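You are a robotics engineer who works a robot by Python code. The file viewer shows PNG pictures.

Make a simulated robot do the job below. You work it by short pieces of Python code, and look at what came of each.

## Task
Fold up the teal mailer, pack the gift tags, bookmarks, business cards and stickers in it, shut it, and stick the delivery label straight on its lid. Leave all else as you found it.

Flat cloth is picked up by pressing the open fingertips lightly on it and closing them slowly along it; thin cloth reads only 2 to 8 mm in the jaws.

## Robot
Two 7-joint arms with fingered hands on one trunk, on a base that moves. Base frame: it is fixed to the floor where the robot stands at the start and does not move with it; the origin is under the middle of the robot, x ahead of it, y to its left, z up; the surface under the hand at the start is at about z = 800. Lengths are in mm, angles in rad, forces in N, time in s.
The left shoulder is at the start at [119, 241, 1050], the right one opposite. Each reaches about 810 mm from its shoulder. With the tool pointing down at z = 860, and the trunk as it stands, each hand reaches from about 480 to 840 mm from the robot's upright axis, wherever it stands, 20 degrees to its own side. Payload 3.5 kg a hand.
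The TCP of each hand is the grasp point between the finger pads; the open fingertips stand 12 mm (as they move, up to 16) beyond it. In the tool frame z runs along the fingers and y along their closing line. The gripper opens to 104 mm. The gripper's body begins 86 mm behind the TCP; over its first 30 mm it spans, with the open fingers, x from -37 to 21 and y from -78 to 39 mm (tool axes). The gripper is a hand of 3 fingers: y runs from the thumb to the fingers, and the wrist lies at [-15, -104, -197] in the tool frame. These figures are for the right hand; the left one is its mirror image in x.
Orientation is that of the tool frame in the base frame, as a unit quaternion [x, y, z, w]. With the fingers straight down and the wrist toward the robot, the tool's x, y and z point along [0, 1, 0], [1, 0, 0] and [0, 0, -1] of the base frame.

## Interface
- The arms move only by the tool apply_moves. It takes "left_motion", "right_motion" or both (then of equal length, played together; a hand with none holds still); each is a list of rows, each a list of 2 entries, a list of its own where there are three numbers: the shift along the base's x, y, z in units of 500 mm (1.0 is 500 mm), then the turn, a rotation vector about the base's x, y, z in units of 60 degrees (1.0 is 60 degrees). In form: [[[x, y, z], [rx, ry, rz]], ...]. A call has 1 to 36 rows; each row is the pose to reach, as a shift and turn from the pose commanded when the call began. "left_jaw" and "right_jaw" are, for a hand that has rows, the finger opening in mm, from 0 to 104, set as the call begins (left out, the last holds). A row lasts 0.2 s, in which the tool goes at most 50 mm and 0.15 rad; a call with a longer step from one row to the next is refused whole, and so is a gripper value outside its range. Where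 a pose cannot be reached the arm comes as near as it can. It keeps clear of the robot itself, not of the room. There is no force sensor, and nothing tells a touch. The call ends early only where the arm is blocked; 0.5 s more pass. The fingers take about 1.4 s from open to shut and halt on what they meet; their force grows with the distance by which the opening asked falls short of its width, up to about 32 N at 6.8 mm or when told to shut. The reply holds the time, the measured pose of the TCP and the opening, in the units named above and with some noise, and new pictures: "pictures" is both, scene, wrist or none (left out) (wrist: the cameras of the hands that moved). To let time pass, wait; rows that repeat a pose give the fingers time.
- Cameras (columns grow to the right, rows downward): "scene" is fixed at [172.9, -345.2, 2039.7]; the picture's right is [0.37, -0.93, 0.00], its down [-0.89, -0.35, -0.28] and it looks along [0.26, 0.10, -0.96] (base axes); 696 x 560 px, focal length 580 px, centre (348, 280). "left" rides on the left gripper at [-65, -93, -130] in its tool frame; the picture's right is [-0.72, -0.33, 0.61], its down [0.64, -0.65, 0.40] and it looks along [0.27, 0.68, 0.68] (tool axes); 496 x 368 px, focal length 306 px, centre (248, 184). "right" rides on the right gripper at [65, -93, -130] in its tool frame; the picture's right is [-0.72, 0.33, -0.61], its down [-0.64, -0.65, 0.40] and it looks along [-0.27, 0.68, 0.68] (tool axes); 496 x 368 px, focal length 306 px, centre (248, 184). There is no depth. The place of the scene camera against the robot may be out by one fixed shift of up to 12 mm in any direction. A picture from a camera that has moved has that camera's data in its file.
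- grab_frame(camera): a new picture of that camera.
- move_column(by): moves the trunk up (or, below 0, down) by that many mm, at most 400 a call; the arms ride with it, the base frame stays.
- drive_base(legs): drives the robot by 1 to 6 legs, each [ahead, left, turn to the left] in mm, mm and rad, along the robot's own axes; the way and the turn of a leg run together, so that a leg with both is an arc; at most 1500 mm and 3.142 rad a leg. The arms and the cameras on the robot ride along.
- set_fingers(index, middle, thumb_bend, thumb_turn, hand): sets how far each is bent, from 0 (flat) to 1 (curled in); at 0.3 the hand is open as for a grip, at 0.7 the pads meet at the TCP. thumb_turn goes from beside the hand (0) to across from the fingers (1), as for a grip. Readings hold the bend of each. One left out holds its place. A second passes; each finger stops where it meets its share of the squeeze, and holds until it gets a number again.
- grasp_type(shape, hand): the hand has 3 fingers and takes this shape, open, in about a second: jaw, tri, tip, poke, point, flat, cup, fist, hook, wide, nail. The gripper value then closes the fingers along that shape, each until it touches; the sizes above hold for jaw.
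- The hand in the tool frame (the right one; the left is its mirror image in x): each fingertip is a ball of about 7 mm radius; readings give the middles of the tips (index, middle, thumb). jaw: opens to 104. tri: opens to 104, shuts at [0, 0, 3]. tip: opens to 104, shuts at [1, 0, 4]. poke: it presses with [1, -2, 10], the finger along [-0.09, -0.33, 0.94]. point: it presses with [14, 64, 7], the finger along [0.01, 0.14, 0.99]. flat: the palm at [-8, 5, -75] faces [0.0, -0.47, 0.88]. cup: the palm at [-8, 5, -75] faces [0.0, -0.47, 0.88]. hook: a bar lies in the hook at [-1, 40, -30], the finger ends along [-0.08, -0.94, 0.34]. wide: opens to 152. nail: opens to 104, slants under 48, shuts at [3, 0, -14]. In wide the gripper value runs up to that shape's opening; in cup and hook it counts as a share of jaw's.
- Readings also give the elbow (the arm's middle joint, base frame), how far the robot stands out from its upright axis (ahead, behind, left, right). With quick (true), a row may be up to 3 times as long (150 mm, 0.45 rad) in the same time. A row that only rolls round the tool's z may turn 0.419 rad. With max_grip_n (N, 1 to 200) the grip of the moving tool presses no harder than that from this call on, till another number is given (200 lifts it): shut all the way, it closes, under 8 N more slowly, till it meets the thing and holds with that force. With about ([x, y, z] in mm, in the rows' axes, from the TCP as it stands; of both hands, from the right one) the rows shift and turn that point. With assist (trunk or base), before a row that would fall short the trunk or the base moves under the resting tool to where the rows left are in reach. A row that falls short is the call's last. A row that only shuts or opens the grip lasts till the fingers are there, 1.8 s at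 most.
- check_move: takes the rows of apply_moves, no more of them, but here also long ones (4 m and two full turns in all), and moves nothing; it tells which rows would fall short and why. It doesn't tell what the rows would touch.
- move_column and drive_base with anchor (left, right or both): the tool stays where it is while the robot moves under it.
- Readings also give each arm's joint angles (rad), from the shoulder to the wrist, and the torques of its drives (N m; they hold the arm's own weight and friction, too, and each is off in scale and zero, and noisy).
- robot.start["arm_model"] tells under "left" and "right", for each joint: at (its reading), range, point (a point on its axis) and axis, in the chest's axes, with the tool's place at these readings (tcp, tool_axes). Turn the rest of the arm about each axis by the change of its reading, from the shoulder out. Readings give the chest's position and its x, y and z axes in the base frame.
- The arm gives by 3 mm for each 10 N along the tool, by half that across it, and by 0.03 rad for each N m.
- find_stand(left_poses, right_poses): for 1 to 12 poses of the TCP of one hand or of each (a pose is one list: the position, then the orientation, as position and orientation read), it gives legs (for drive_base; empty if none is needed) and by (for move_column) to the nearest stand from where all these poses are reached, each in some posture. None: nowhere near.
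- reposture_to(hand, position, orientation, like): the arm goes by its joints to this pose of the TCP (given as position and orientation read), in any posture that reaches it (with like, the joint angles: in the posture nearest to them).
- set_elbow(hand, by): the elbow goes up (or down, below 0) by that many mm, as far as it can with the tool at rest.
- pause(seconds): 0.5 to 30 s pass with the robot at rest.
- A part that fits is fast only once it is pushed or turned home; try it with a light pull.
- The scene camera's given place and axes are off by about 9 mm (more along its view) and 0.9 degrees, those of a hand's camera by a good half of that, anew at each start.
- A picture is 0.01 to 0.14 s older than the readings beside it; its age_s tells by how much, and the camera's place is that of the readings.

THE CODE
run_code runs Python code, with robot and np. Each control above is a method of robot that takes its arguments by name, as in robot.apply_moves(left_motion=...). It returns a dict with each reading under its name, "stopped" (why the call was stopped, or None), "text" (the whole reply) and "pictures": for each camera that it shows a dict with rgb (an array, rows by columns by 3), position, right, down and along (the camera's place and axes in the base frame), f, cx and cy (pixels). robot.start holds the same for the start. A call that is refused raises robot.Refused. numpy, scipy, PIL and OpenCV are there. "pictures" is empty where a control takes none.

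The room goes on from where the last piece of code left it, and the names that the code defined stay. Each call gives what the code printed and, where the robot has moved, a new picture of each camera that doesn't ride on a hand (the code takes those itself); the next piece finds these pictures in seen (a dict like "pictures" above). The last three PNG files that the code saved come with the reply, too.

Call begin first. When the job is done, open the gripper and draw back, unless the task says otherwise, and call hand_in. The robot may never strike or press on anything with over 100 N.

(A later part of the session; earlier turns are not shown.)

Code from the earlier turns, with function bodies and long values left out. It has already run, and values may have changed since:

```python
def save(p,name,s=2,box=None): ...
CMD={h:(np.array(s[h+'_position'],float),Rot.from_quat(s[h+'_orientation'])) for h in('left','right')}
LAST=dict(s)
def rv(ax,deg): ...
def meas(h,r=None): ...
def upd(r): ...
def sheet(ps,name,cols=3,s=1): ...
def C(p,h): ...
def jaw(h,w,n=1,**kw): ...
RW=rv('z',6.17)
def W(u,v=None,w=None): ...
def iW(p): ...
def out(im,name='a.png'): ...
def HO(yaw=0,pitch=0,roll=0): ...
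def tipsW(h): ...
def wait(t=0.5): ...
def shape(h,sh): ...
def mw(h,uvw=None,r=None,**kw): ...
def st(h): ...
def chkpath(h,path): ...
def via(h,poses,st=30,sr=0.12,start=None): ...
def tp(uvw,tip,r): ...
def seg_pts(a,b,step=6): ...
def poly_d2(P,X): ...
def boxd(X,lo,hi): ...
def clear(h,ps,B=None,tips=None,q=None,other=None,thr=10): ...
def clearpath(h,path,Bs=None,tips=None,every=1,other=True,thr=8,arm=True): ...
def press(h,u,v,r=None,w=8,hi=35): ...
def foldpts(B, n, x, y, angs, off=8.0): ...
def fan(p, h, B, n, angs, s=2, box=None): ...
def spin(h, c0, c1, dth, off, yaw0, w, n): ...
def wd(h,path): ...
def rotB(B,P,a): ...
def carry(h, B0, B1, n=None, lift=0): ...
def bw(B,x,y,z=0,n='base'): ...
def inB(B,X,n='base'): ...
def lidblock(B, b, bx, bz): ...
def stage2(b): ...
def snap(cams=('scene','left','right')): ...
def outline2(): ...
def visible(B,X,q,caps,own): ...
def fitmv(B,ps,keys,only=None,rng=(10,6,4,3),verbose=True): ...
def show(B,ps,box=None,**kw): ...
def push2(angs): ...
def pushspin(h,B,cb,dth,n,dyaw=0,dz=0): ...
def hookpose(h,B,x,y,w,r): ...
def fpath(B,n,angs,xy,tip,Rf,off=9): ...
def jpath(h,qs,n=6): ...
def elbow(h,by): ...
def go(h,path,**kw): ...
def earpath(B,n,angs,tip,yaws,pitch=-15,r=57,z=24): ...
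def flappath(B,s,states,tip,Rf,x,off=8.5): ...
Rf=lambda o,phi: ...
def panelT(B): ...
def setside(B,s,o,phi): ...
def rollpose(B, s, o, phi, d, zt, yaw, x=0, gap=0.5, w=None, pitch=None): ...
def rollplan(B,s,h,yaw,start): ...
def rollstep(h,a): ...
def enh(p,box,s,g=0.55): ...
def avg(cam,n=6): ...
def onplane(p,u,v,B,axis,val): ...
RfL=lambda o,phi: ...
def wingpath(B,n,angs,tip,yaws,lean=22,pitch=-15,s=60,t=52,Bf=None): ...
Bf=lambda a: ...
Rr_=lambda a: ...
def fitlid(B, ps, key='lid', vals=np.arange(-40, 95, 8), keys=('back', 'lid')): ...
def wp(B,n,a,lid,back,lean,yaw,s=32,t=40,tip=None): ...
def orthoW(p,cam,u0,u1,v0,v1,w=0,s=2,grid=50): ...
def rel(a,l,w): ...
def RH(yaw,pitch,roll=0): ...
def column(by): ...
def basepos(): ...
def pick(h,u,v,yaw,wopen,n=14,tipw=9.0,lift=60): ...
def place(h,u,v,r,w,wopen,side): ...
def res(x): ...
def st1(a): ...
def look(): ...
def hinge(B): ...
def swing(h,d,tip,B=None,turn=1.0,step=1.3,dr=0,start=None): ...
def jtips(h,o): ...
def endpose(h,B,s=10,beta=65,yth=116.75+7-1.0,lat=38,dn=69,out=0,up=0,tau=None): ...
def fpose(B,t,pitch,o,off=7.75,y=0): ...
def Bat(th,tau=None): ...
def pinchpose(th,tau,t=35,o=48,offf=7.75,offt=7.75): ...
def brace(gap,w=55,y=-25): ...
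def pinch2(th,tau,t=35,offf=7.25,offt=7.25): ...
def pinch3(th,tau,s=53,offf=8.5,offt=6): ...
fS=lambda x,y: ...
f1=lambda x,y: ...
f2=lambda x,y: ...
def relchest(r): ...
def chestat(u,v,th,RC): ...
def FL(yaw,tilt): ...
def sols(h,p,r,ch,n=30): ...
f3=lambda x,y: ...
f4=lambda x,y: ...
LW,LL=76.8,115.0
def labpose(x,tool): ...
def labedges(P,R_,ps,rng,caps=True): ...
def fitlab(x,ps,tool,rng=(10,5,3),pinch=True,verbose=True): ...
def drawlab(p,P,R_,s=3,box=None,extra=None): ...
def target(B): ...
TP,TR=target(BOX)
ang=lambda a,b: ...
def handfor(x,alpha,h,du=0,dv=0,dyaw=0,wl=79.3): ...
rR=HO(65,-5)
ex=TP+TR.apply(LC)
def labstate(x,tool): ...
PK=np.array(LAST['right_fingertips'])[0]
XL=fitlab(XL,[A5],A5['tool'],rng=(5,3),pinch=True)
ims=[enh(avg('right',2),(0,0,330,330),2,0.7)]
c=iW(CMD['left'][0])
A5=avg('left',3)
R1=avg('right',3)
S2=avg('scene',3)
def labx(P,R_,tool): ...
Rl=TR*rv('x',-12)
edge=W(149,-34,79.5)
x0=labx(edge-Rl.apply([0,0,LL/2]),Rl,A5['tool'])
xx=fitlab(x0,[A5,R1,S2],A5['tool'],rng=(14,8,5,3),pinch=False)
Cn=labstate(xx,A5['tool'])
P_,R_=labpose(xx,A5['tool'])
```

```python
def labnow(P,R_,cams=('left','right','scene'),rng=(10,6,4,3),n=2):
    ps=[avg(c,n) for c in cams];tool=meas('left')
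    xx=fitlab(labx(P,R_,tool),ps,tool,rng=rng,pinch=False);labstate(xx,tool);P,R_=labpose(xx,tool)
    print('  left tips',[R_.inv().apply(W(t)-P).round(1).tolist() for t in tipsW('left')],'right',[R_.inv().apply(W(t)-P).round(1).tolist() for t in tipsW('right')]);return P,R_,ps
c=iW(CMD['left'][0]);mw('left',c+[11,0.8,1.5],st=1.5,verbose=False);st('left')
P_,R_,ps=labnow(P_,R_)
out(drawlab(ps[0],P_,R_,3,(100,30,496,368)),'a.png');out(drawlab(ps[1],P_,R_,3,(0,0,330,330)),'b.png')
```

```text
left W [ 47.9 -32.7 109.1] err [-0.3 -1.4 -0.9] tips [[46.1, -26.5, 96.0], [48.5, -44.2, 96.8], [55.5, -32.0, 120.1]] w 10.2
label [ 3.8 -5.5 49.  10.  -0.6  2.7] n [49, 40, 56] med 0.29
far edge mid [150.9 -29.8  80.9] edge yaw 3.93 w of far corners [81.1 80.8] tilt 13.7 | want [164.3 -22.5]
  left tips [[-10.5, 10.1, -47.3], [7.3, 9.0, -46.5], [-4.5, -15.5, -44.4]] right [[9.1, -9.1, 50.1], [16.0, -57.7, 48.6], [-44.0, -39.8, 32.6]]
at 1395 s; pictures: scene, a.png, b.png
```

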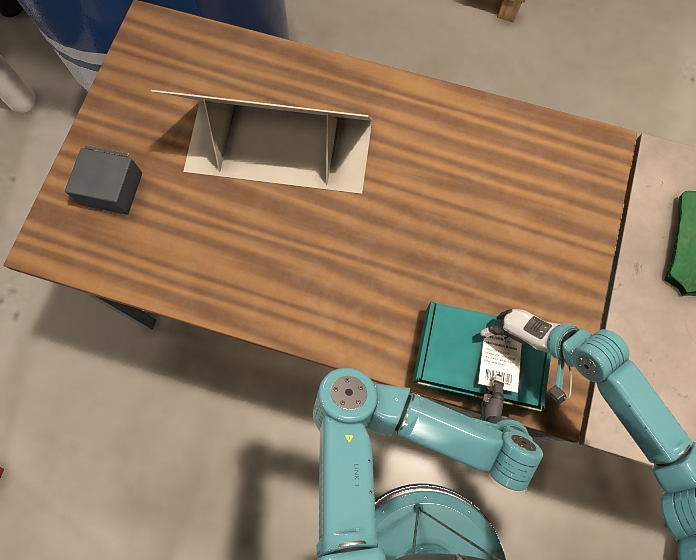

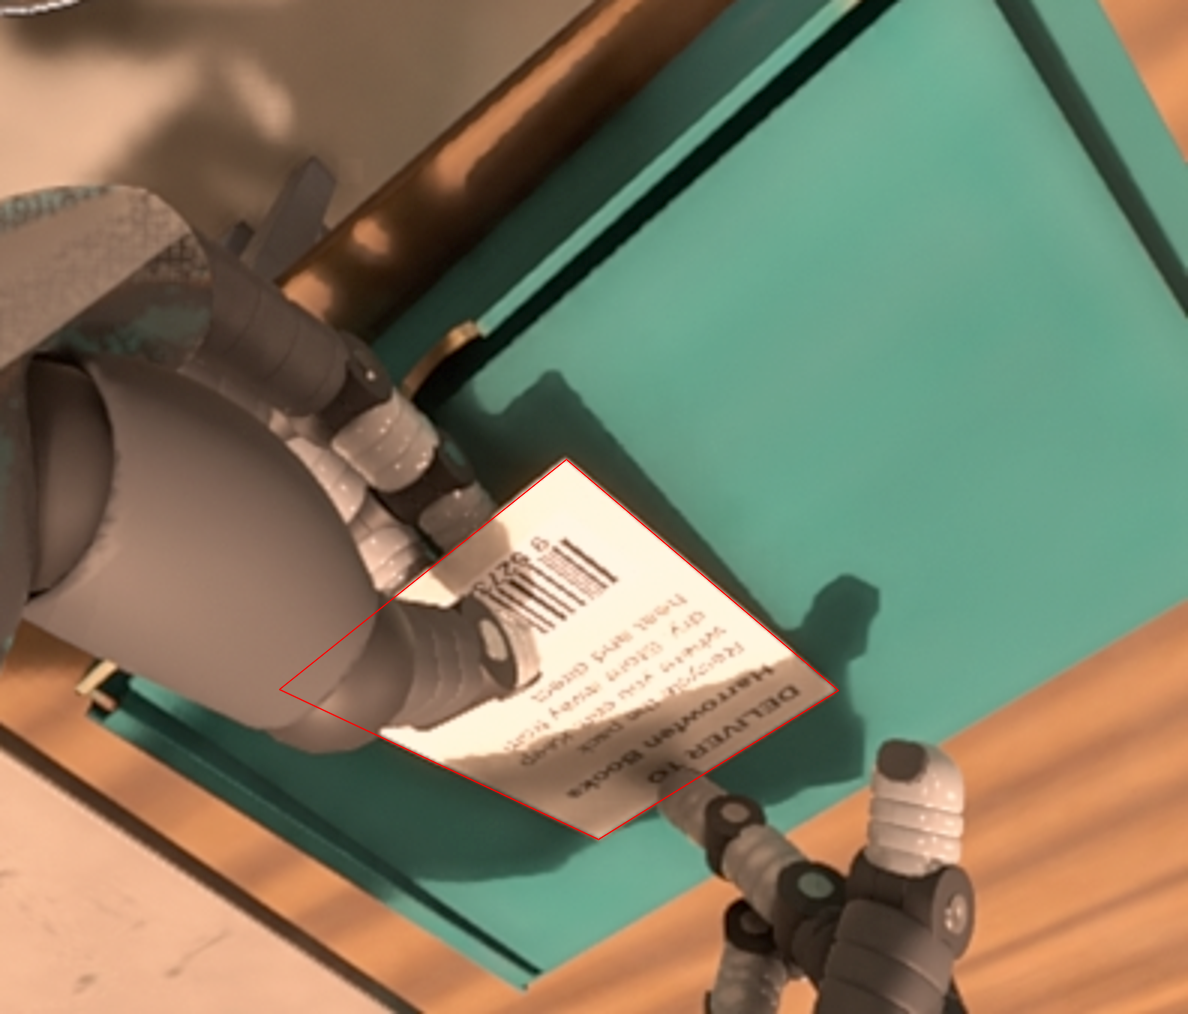

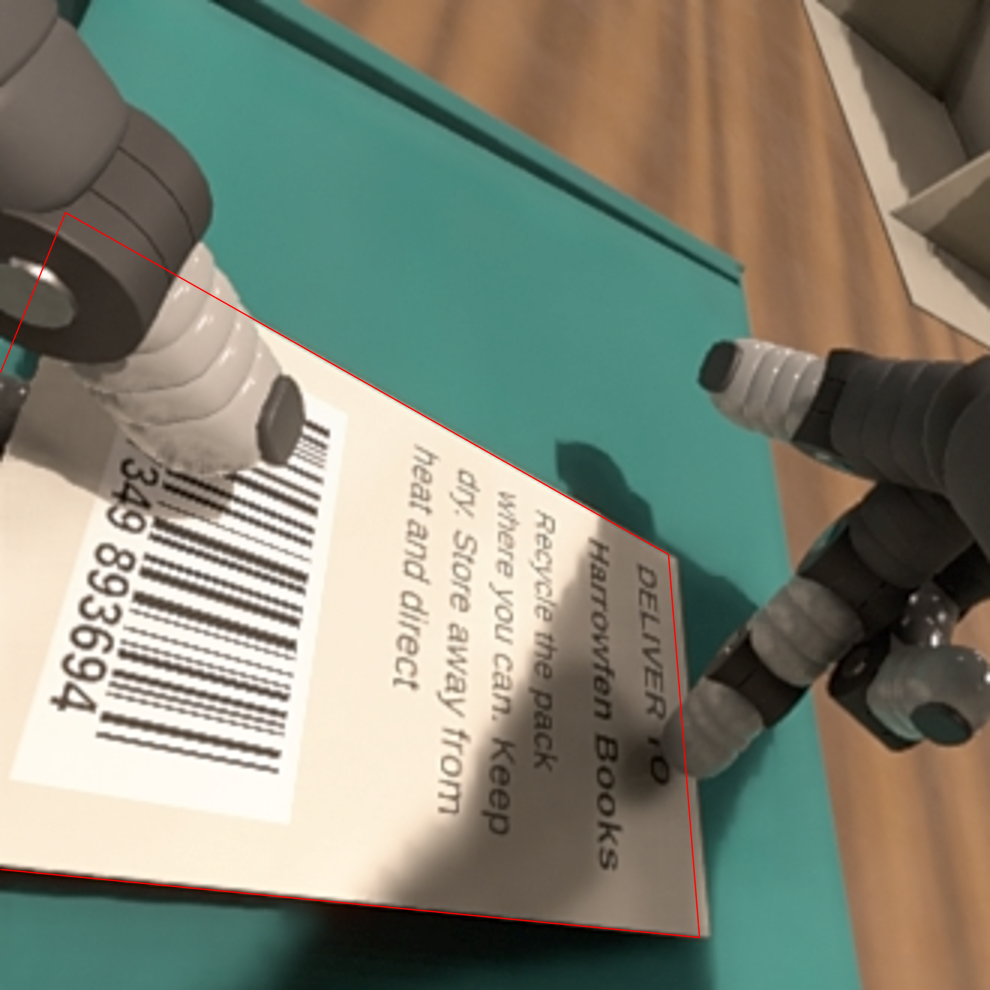

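```python
c=iW(CMD['left'][0]);mw('left',c+[1.5,0,2],st=1.5,verbose=False)
jaw('left',0,max_grip_n=6);wait(0.5);st('left')
c=iW(CMD['right'][0]);mw('right',c+[0,0,12],st=3,verbose=False);mw('right',c+[5,-25,45],st=12,verbose=False)
P_,R_,ps=labnow(P_,R_)
c=iW(CMD['left'][0]);mw('left',c+[0,0,12],st=2,verbose=False)
A5=avg('left',3);XL=fitlab([2,-3,47,4,0,2],[A5],A5['tool']);labstate(XL,A5['tool'])
out(drawlab(A5,*labpose(XL,A5['tool']),3,(100,30,496,368)),'a.png');save(avg('right',2),'b.png',2)
```

```text
left W [ 49.6 -33.6 112.4] err [-0.1 -2.3  0.4] tips [[51.2, -27.5, 105.6], [51.7, -44.4, 105.4], [54.0, -33.2, 116.7]] w 0.0
label [ 2.6 -4.  49.1  6.5 -1.7  2.1] n [53, 47, 60] med 0.48
far edge mid [151.1 -28.5  79.6] edge yaw 5.1 w of far corners [79.6 79.5] tilt 17.1 | want [164.3 -22.5]
  left tips [[-10.0, 4.5, -45.1], [6.9, 4.9, -46.0], [-4.1, -6.8, -46.1]] right [[25.3, -50.7, 49.1], [42.8, -101.0, 35.5], [-17.7, -82.7, 21.6]]
label [ 4.  -4.4 48.   5.9 -1.7  1.4] n [47] med 0.07
far edge mid [149.5 -28.1  91.4] edge yaw 5.41 w of far corners [91.  91.7] tilt 17.8 | want [164.3 -22.5]
at 1402 s; pictures: scene, a.png, b.png
```

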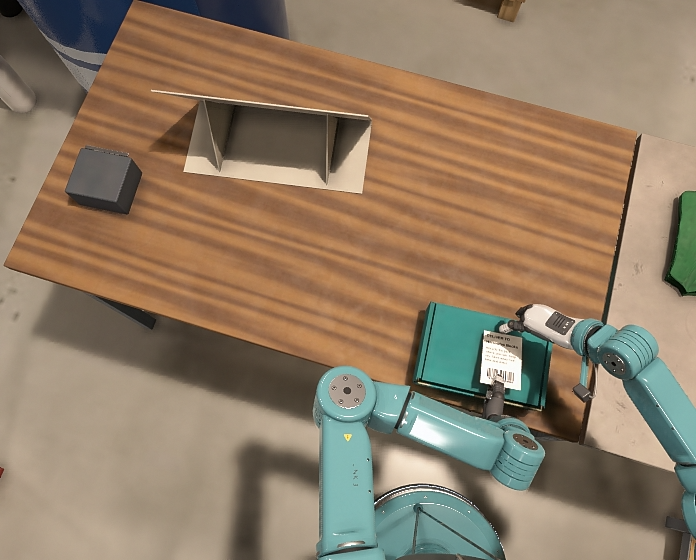

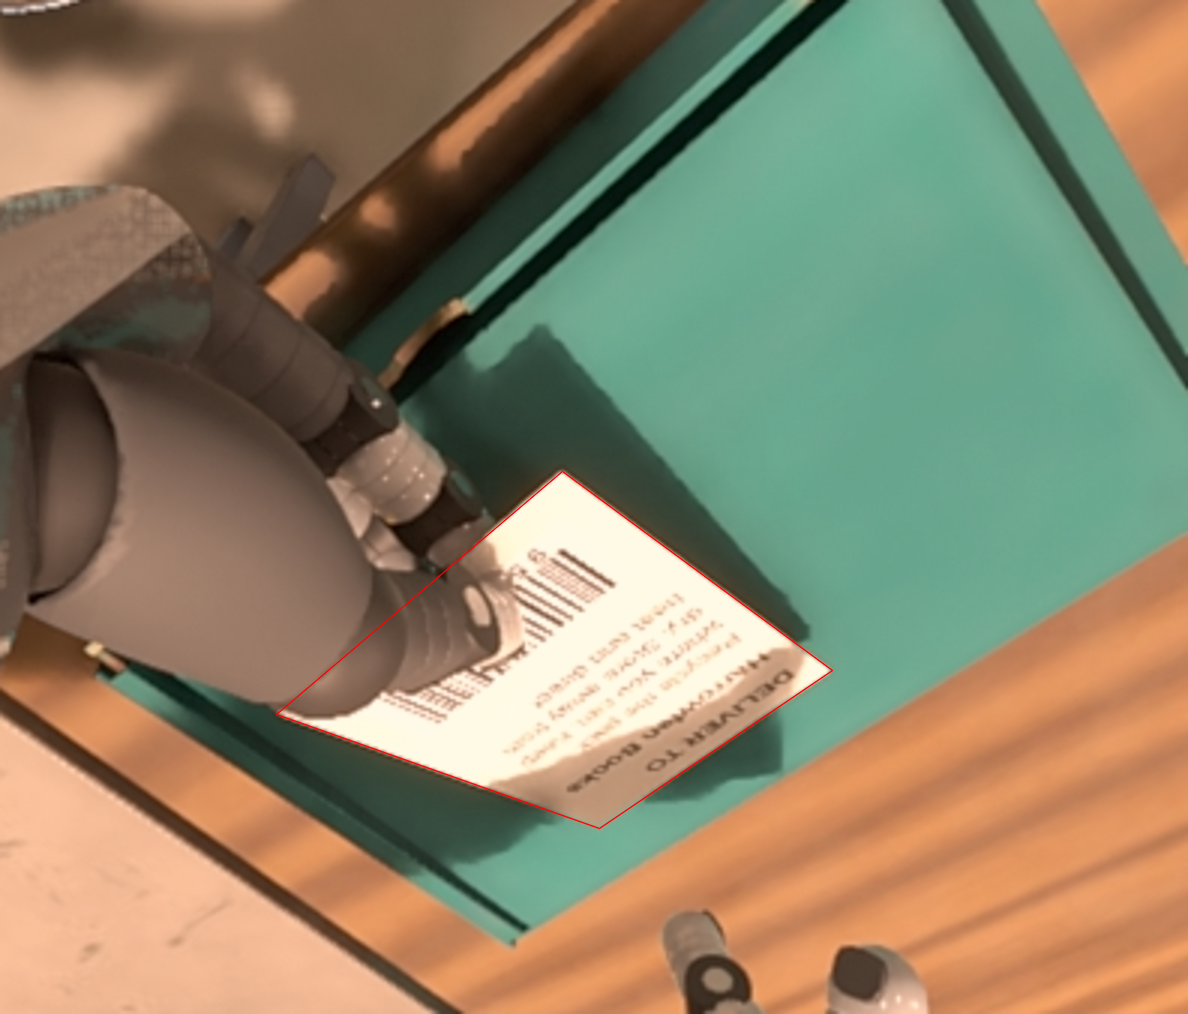

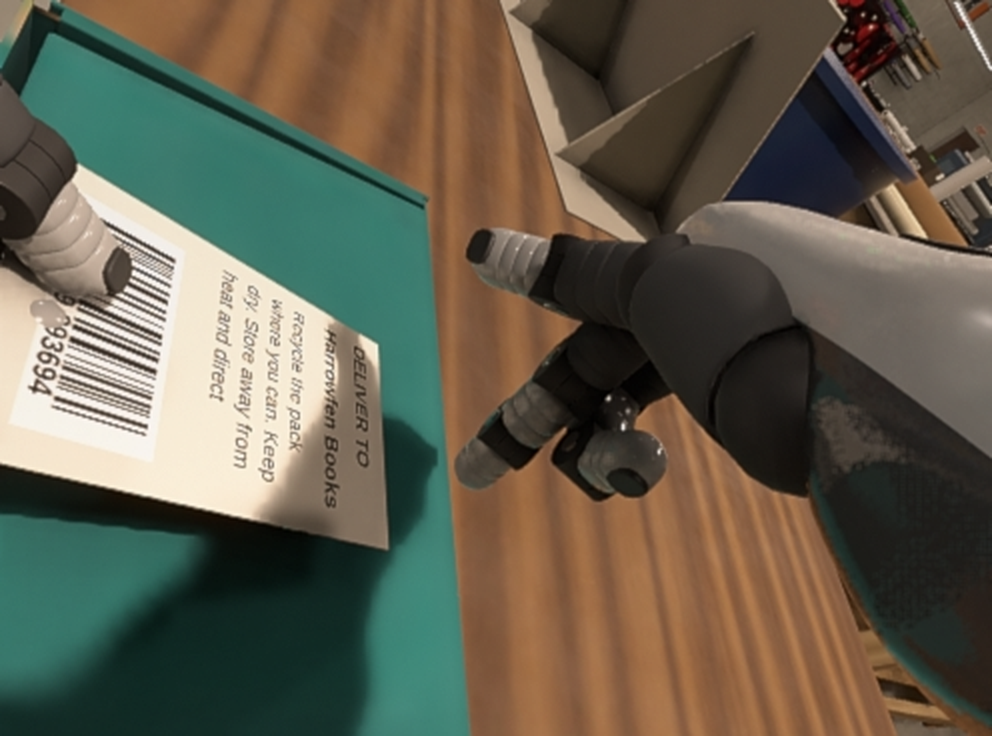

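```python
print(LAST['right_fingertips'],LAST['right_bend'])
c=iW(CMD['right'][0]);mw('right',[165,-130,160],st=15,verbose=False)
shape('right','jaw');jaw('right',0,max_grip_n=20);wait(0.5);print(LAST['right_fingertips'],LAST['right_bend'])
TR3=np.array(LAST['right_fingertips'])
for pi,ro in[(0,0),(3,8),(3,-8),(5,10),(5,-10)]:
    r_=HO(72,pi,ro);print(pi,ro,RW.inv().apply(r_.apply(TR3-TR3[0])).round(1).tolist(),wd('right',[tp([157,-23,88],TR3[0],r_)]))
```

```text
[[1.1, 6.8, 5.5], [-9.0, -3.0, -47.6], [35.6, 39.0, -30.3]] [0.65, 0.93, 0.0, 0.09]
[[1.1, 33.8, 3.9], [-10.4, 3.7, 4.5], [25.4, 48.6, -32.3]] [0.5, 0.71, 0.7, 0.0]
0 0 [[0.0, 0.0, 0.0], [1.6, -32.2, -0.6], [-18.5, 21.6, 36.2]] (530, 530)
3 8 [[0.0, 0.0, 0.0], [1.4, -32.2, -0.6], [-12.9, 21.9, 38.4]] (557, 557)
3 -8 [[0.0, 0.0, 0.0], [1.6, -32.1, 2.6], [-22.6, 24.7, 31.6]] (515, 515)
5 10 [[0.0, 0.0, 0.0], [1.3, -32.2, 0.0], [-11.2, 22.8, 38.4]] (566, 566)
5 -10 [[0.0, 0.0, 0.0], [1.6, -31.9, 4.0], [-23.3, 26.0, 30.0]] (514, 514)
at 1410 s; pictures: scene
```

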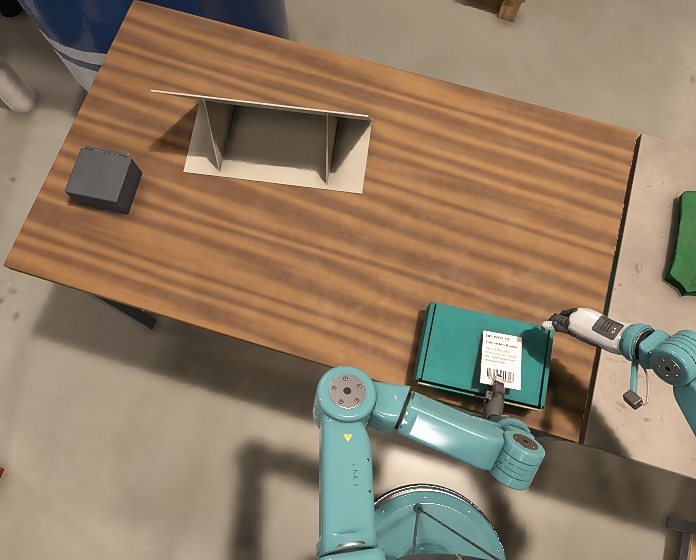

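```python
mw('right',[150,-170,200],st=15,verbose=False)
upd(robot.set_fingers(index=0.0,middle=0.0,thumb_bend=0.0,hand='right'));print(LAST['right_fingertips'],LAST['right_bend'])
upd(robot.set_fingers(thumb_turn=1.0,hand='right'));wait(0.5);print(LAST['right_fingertips'],LAST['right_bend'])
shape('right','jaw');wait(0.5);print(LAST['right_fingertips'],LAST['right_bend'])
save(avg('right',2),'b.png',1.6)
```

```text
[[10.0, 79.1, -8.5], [-11.2, 46.9, 10.2], [19.4, 52.7, -34.5]] [0.17, 0.37, 0.33, 0.0]
[[11.8, 98.2, -27.2], [-11.0, 105.5, -19.0], [80.9, -35.2, -25.4]] [0.0, 0.0, 0.32, 0.37]
[[6.2, 57.8, 2.3], [-10.4, 58.7, 4.0], [-0.2, -60.7, 2.1]] [0.31, 0.3, 0.34, 0.97]
at 1416 s; pictures: scene, b.png
```

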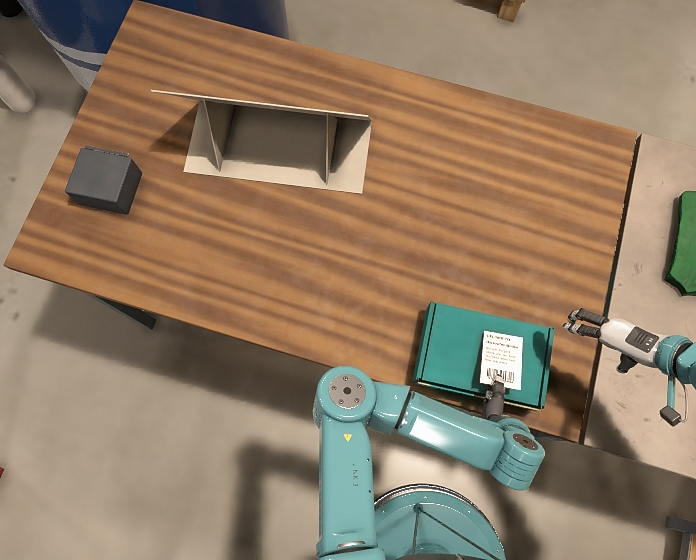

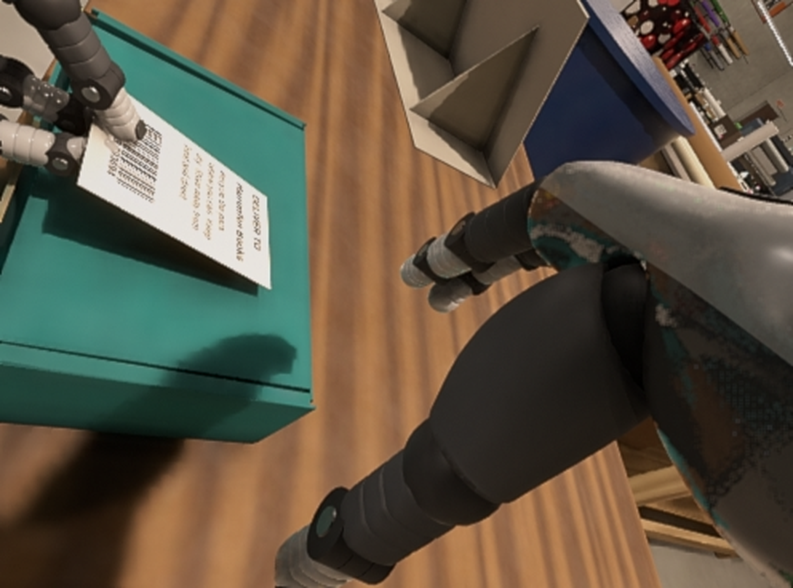

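```python
jaw('right',0,max_grip_n=20);wait(0.5);print(LAST['right_fingertips'],LAST['right_bend'])
TR3=np.array(LAST['right_fingertips'])
for pi,ro in[(0,0),(3,-8),(5,-10)]:
    r_=HO(72,pi,ro);print(pi,ro,RW.inv().apply(r_.apply(TR3-TR3[0])).round(1).tolist(),wd('right',[tp([157,-23,88],TR3[0],r_)]))
A5=avg('left',3);XL=fitlab(XL,[A5],A5['tool'])
go('left',via('left',[handfor(XL,20,9,du=-1)],st=4,sr=0.02))
A5=avg('left',3);XL=fitlab(XL,[A5],A5['tool']);labstate(XL,A5['tool'])
S2=avg('scene',4);cs=C(S2,'scene');out(drawlab(S2,TP,TR,6,(395,280,575,430)),'s.png')
```

```text
[[6.5, 47.6, 6.0], [-11.2, 3.9, 4.2], [-0.2, -5.3, 2.0]] [0.36, 0.71, 0.74, 1.0]
0 0 [[0.0, 0.0, 0.0], [3.3, -47.0, 1.8], [-10.0, -52.4, 4.0]] (525, 525)
3 -8 [[0.0, 0.0, 0.0], [3.0, -46.6, 6.5], [-10.5, -51.9, 7.7]] (509, 509)
5 -10 [[0.0, 0.0, 0.0], [3.0, -46.3, 8.6], [-10.5, -51.5, 9.7]] (507, 507)
label [ 3.  -4.1 48.4  5.5 -2.5 -0.3] n [54] med 0.07
left [ 385.  -560.2  926.1] err [-0.9 -2.9  1.1] roterr [-0.4 -0.2  0.2] w 0.0
   q [1.346, 0.457, -1.578, 2.07, -2.407, 1.597, 1.642] elbow [-83.2 236.5 311.7]
label [ 2.2 -2.4 49.9  5.6 -2.4 -0.4] n [54] med 0.02
far edge mid [163.7 -24.5  87.5] edge yaw 4.43 w of far corners [87.2 87.9] tilt 19.8 | want [164.3 -22.5]
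at 1425 s; pictures: scene, s.png
```

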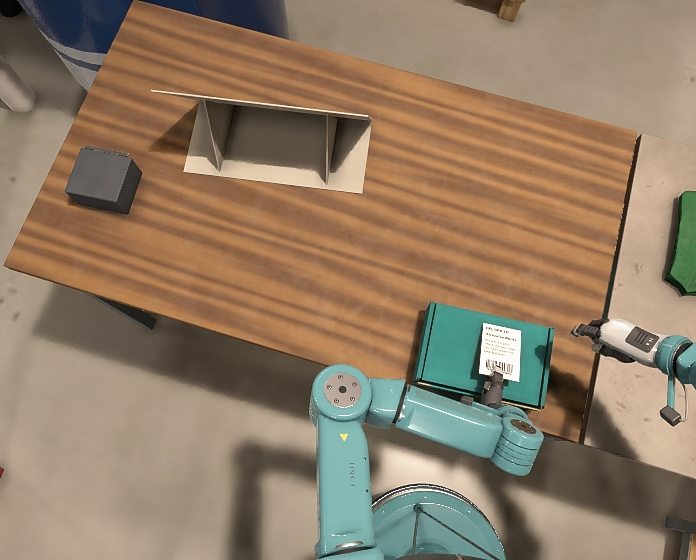

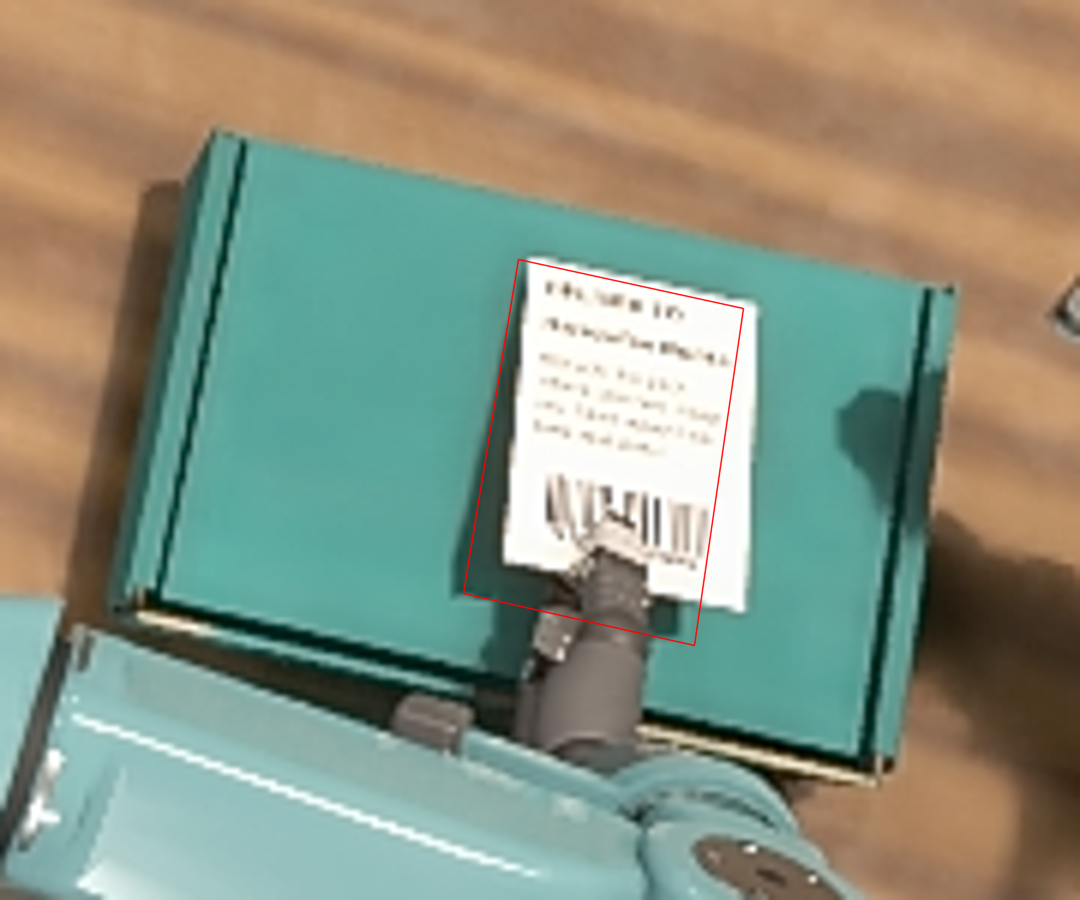

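```python
jaw('right',70);wait(0.5);print(LAST['right_fingertips'],LAST['right_bend'])
jaw('right',30);wait(0.5);print(LAST['right_fingertips'],LAST['right_bend'])
jaw('right',0);wait(0.5);print(LAST['right_fingertips'],LAST['right_bend'])
save(avg('right',2),'b.png',1.6)
```

```text
[[5.8, 42.4, 3.9], [-11.2, 40.5, 3.0], [-0.4, -42.2, 3.6]] [0.43, 0.44, 0.44, 0.99]
[[5.8, 22.3, 4.0], [-10.2, 22.1, 3.7], [-0.5, -22.6, 2.9]] [0.59, 0.59, 0.59, 1.0]
[[6.0, 2.3, 4.9], [-11.8, 0.7, 2.9], [-1.7, -1.7, 1.8]] [0.71, 0.72, 0.72, 1.0]
at 1431 s; pictures: scene, b.png
```

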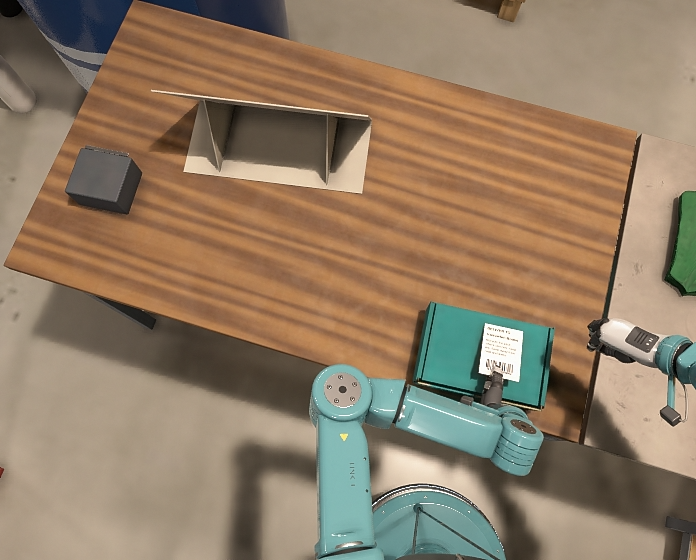

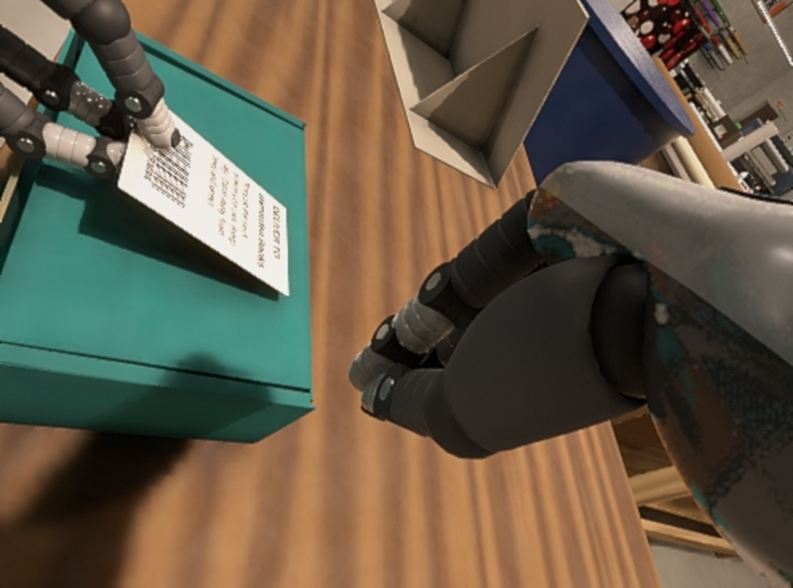

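```python
TR3=np.array(LAST['right_fingertips']);PK=TR3[0];rR=HO(72,0,-3);print(RW.inv().apply(rR.apply(TR3-PK)).round(1))
go('right',via('right',[tp([160,-70,140],PK,rR),tp([157.5,-23,104],PK,rR)],st=12));st('right')
off=np.zeros(3)
for h_ in(5,2,0):
    A5=avg('left',2);XL=fitlab(XL,[A5],A5['tool'],rng=(5,3));labstate(XL,A5['tool'])
    off=0.7*RW.inv().apply(meas('left')[0]-CMD['left'][0])
    e=handfor(XL,20,h_,du=-1);go('left',via('left',[(e[0]-RW.apply(off),e[1])],st=2,sr=0.015))
A5=avg('left',3);XL=fitlab(XL,[A5],A5['tool'],rng=(5,3));labstate(XL,A5['tool'])
out(drawlab(A5,*labpose(XL,A5['tool']),4.5,(180,130,420,330),extra=ex),'a.png');out(enh(avg('right',2),(0,0,330,330),3,0.7),'b.png')
```

```text
[[ 0.   0.   0. ]
 [16.3 -7.   2.9]
 [ 5.9 -6.1  3.5]]
right [ 480.2 -548.7  911. ] err [-2.8  0.3  1.8] roterr [0.1 0.1 0.1] w 0.3
   q [1.276, -0.017, -1.121, 0.951, 1.204, -1.059, -0.482] elbow [ -66.7 -317.4  299.1]
right W [159.5 -26.4 111. ] err [-2.8  0.6  1.8] tips [[152.6, -22.7, 106.3], [171.1, -29.4, 108.7], [160.7, -28.6, 109.3]] w 0.3
label [ 2.7 -2.4 50.5  5.6 -1.6 -2.7] n [41] med 0.07
far edge mid [164.3 -26.2  87.4] edge yaw 4.36 w of far corners [85.4 89.3] tilt 19.7 | want [164.3 -22.5]
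left [ 385.  -556.3  923.2] err [-0.7 -0.1  0.2] roterr [-0.  -0.1  0. ] w 0.0
   q [1.354, 0.435, -1.593, 2.051, -2.4, 1.632, 1.628] elbow [-80.6 232.  309. ]
label [ 2.7 -4.8 49.4  5.8 -1.5 -2.3] n [47] med 0.11
far edge mid [164.6 -20.7  86.6] edge yaw 3.94 w of far corners [86.8 86.4] tilt 19.8 | want [164.3 -22.5]
left [ 385.1 -559.7  918. ] err [-0.5 -1.3 -0. ] roterr [ 0.1 -0.1 -0.4] w 0.0
   q [1.344, 0.426, -1.597, 2.037, -2.402, 1.623, 1.627] elbow [-83.1 229.8 309.9]
label [ 5.3 -3.2 49.5  5.5 -0.2 -2.6] n [48] med 0.09
far edge mid [163.8 -28.3  79.4] edge yaw 2.79 w of far corners [79.  79.9] tilt 20.2 | want [164.3 -22.5]
left [ 385.  -555.4  917.1] err [-0.5  0.6 -0.5] roterr [-0.1  0.1 -0.1] w 0.0
   q [1.342, 0.421, -1.6, 2.03, -2.41, 1.641, 1.644] elbow [-80.1 227.5 307. ]
label [ 5.3 -4.1 50.3  5.9 -0.2 -2.7] n [53] med 0.09
far edge mid [165.4 -21.3  79.4] edge yaw 4.09 w of far corners [79.4 79.5] tilt 19.7 | want [164.3 -22.5]
at 1438 s; pictures: scene, a.png, b.png
```

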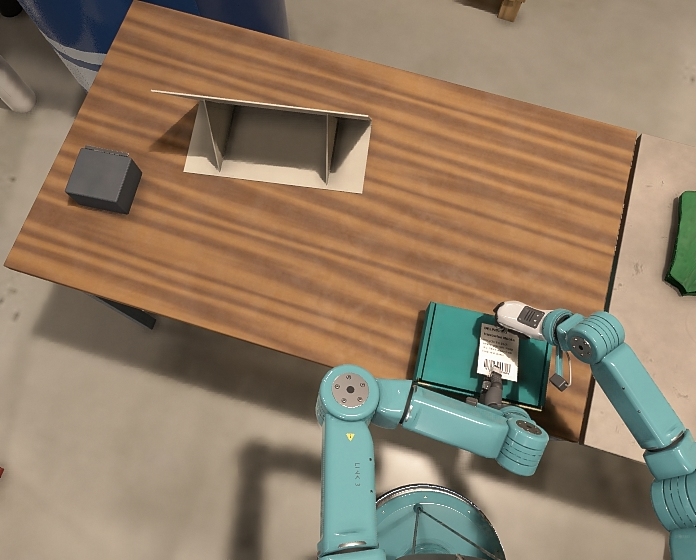

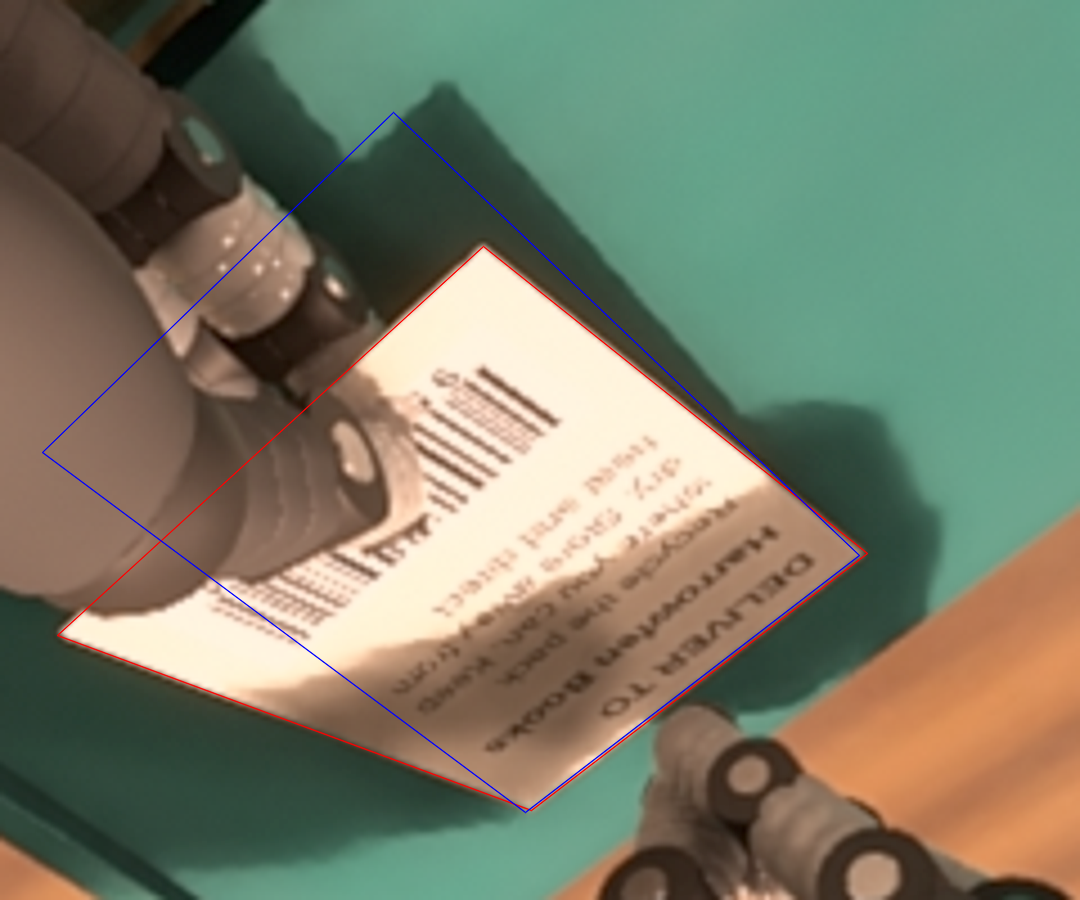

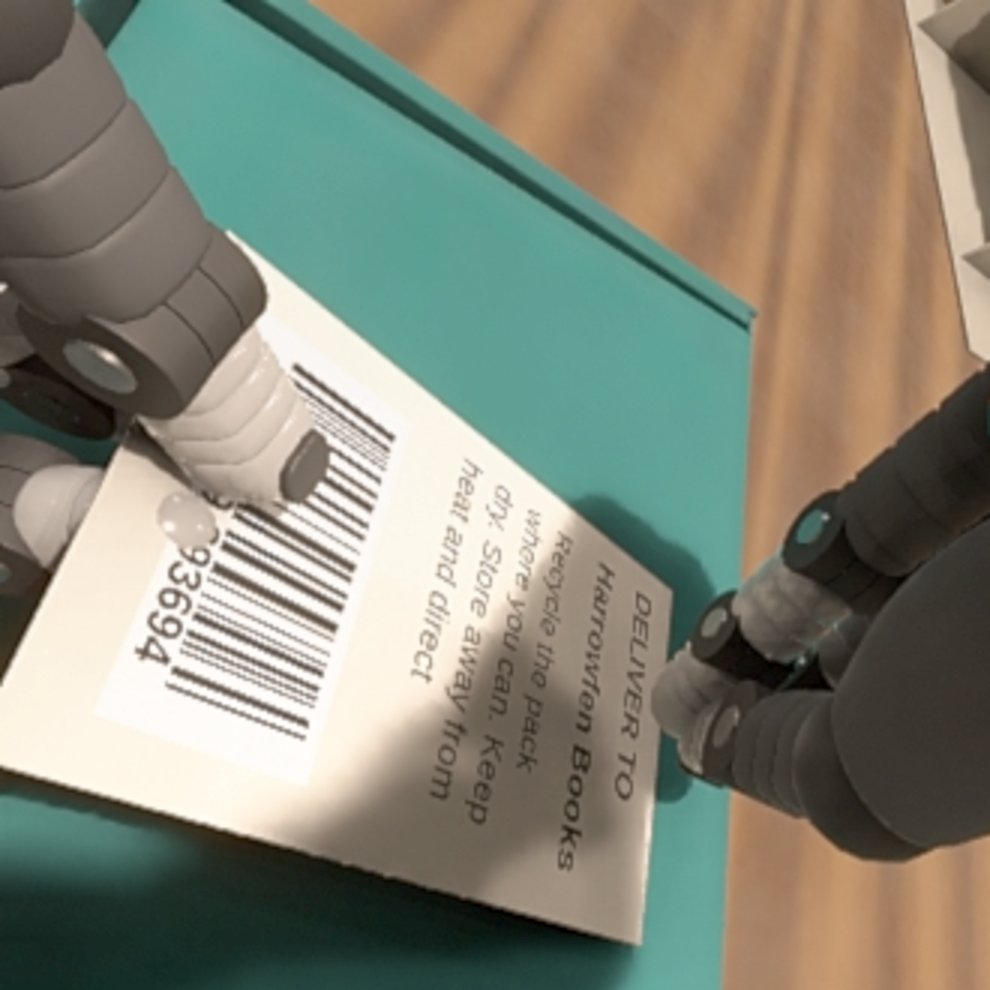

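```python
t0=tipsW('right')[0];c=iW(CMD['right'][0]);print(t0)
mw('right',c+[157-t0[0],-22-t0[1],95-t0[2]],st=3,verbose=False);st('right')
t0=tipsW('right')[0];c=iW(CMD['right'][0])
mw('right',c+[0.6*(157-t0[0]),0,88.3-t0[2]],st=1.2,verbose=False);st('right')
A5=avg('left',2);XL=fitlab(XL,[A5],A5['tool'],rng=(5,3));labstate(XL,A5['tool']);P_,R_=labpose(XL,A5['tool'])
out(enh(A5,(180,130,420,330),4.5,0.8),'a.png');out(enh(avg('right',2),(0,0,330,330),3,0.7),'b.png')
```

```text
[152.8 -22.7 106.2]
right W [166.7 -25.3  98.6] err [0.2 1.  0.6] tips [[159.8, -21.5, 93.9], [178.2, -28.3, 96.3], [167.8, -27.4, 96.9]] w 0.3
right W [166.1 -26.2  96.4] err [1.4 0.  4. ] tips [[160.6, -22.6, 91.7], [177.7, -29.2, 94.1], [167.3, -28.4, 94.7]] w 0.3
label [ 5.3 -3.7 50.   5.5 -0.  -2.3] n [49] med 0.07
far edge mid [164.7 -21.6  78.6] edge yaw 3.85 w of far corners [78.7 78.5] tilt 20.1 | want [164.3 -22.5]
at 1440 s; pictures: scene, a.png, b.png
```

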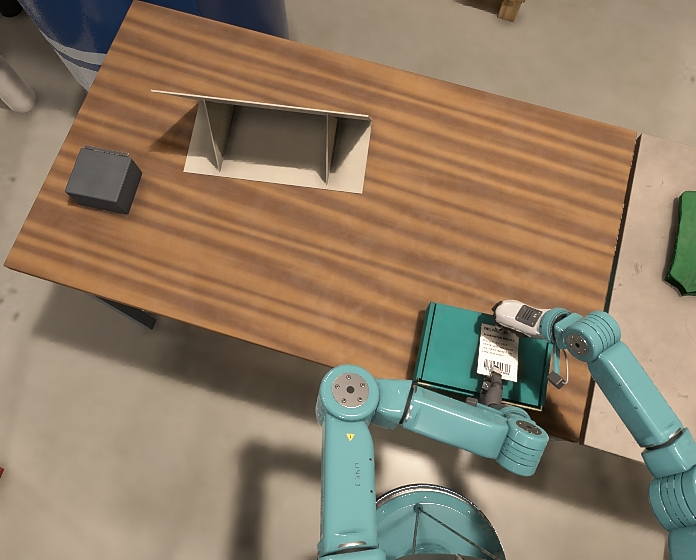

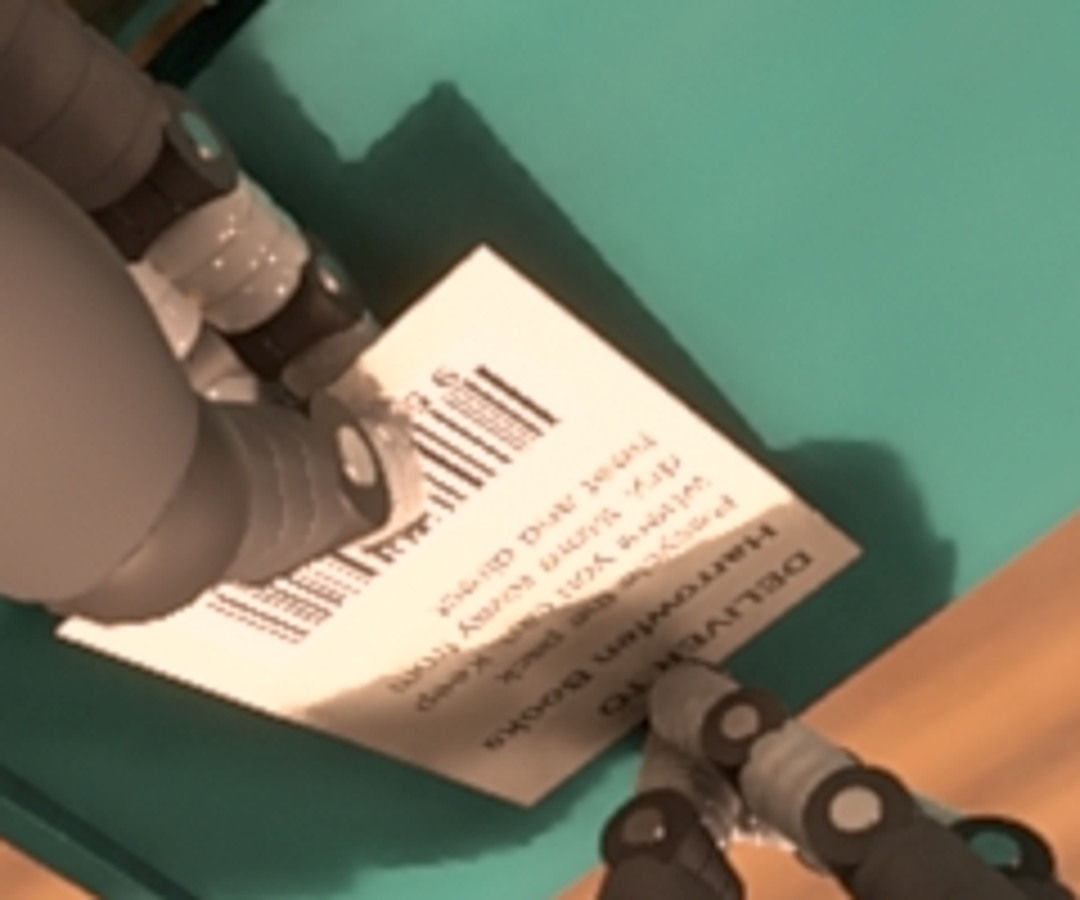

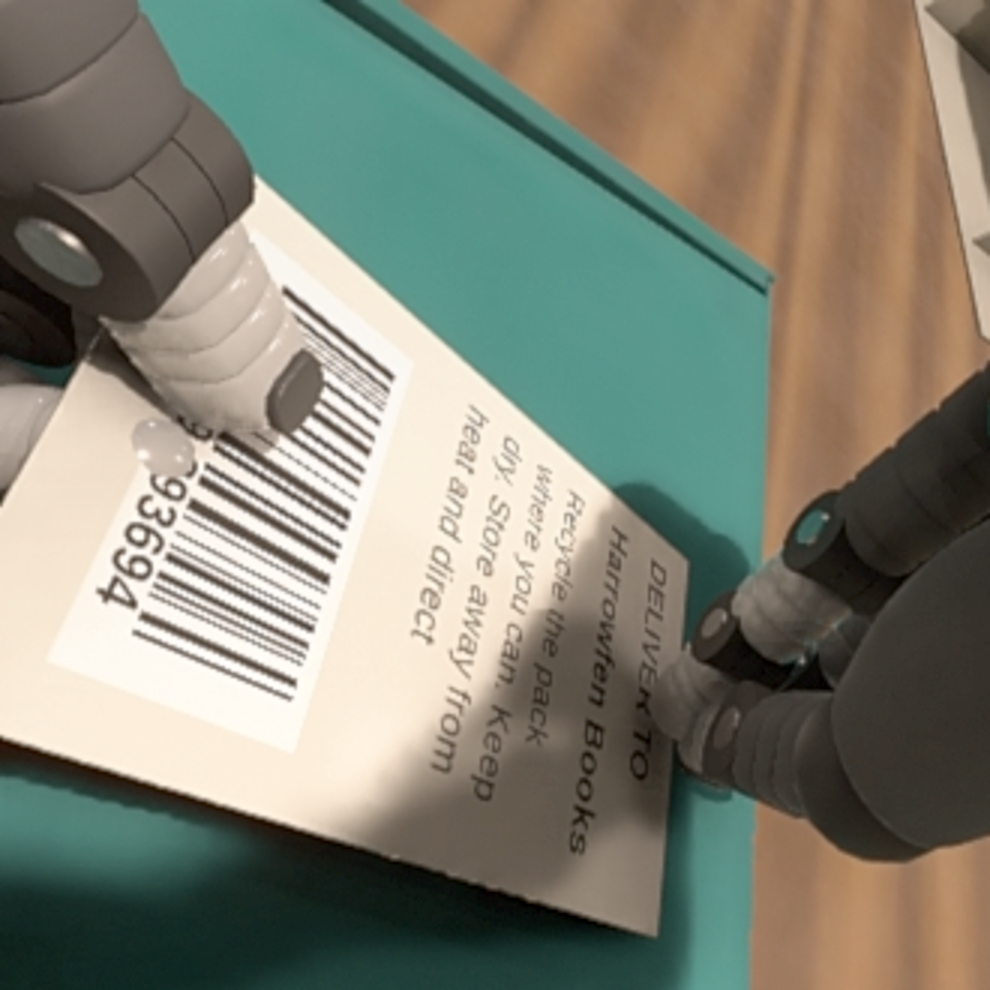

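```python
c=iW(CMD['right'][0]);mw('right',c+[-0.5,0,-1.5],st=1,verbose=False);st('right');print(LAST['right_joint torques'])
wait(0.5);st('right')
out(enh(avg('left',4),(280,240,400,330),9,0.7),'a.png');out(enh(avg('right',4),(170,170,290,290),8,0.6),'b.png')
```

```text
right W [166.5 -27.2  95.6] err [ 2.3 -0.9  4.7] tips [[161.0, -23.6, 90.9], [178.1, -30.2, 93.3], [167.7, -29.3, 93.9]] w 0.3
[7.62, -0.54, 2.11, 3.08, 0.29, -0.59, 0.12]
right W [166.4 -27.2  95.6] err [ 2.2 -1.   4.7] tips [[160.9, -23.6, 90.9], [178.0, -30.3, 93.3], [167.6, -29.4, 93.9]] w 0.3
at 1442 s; pictures: scene, a.png, b.png
```

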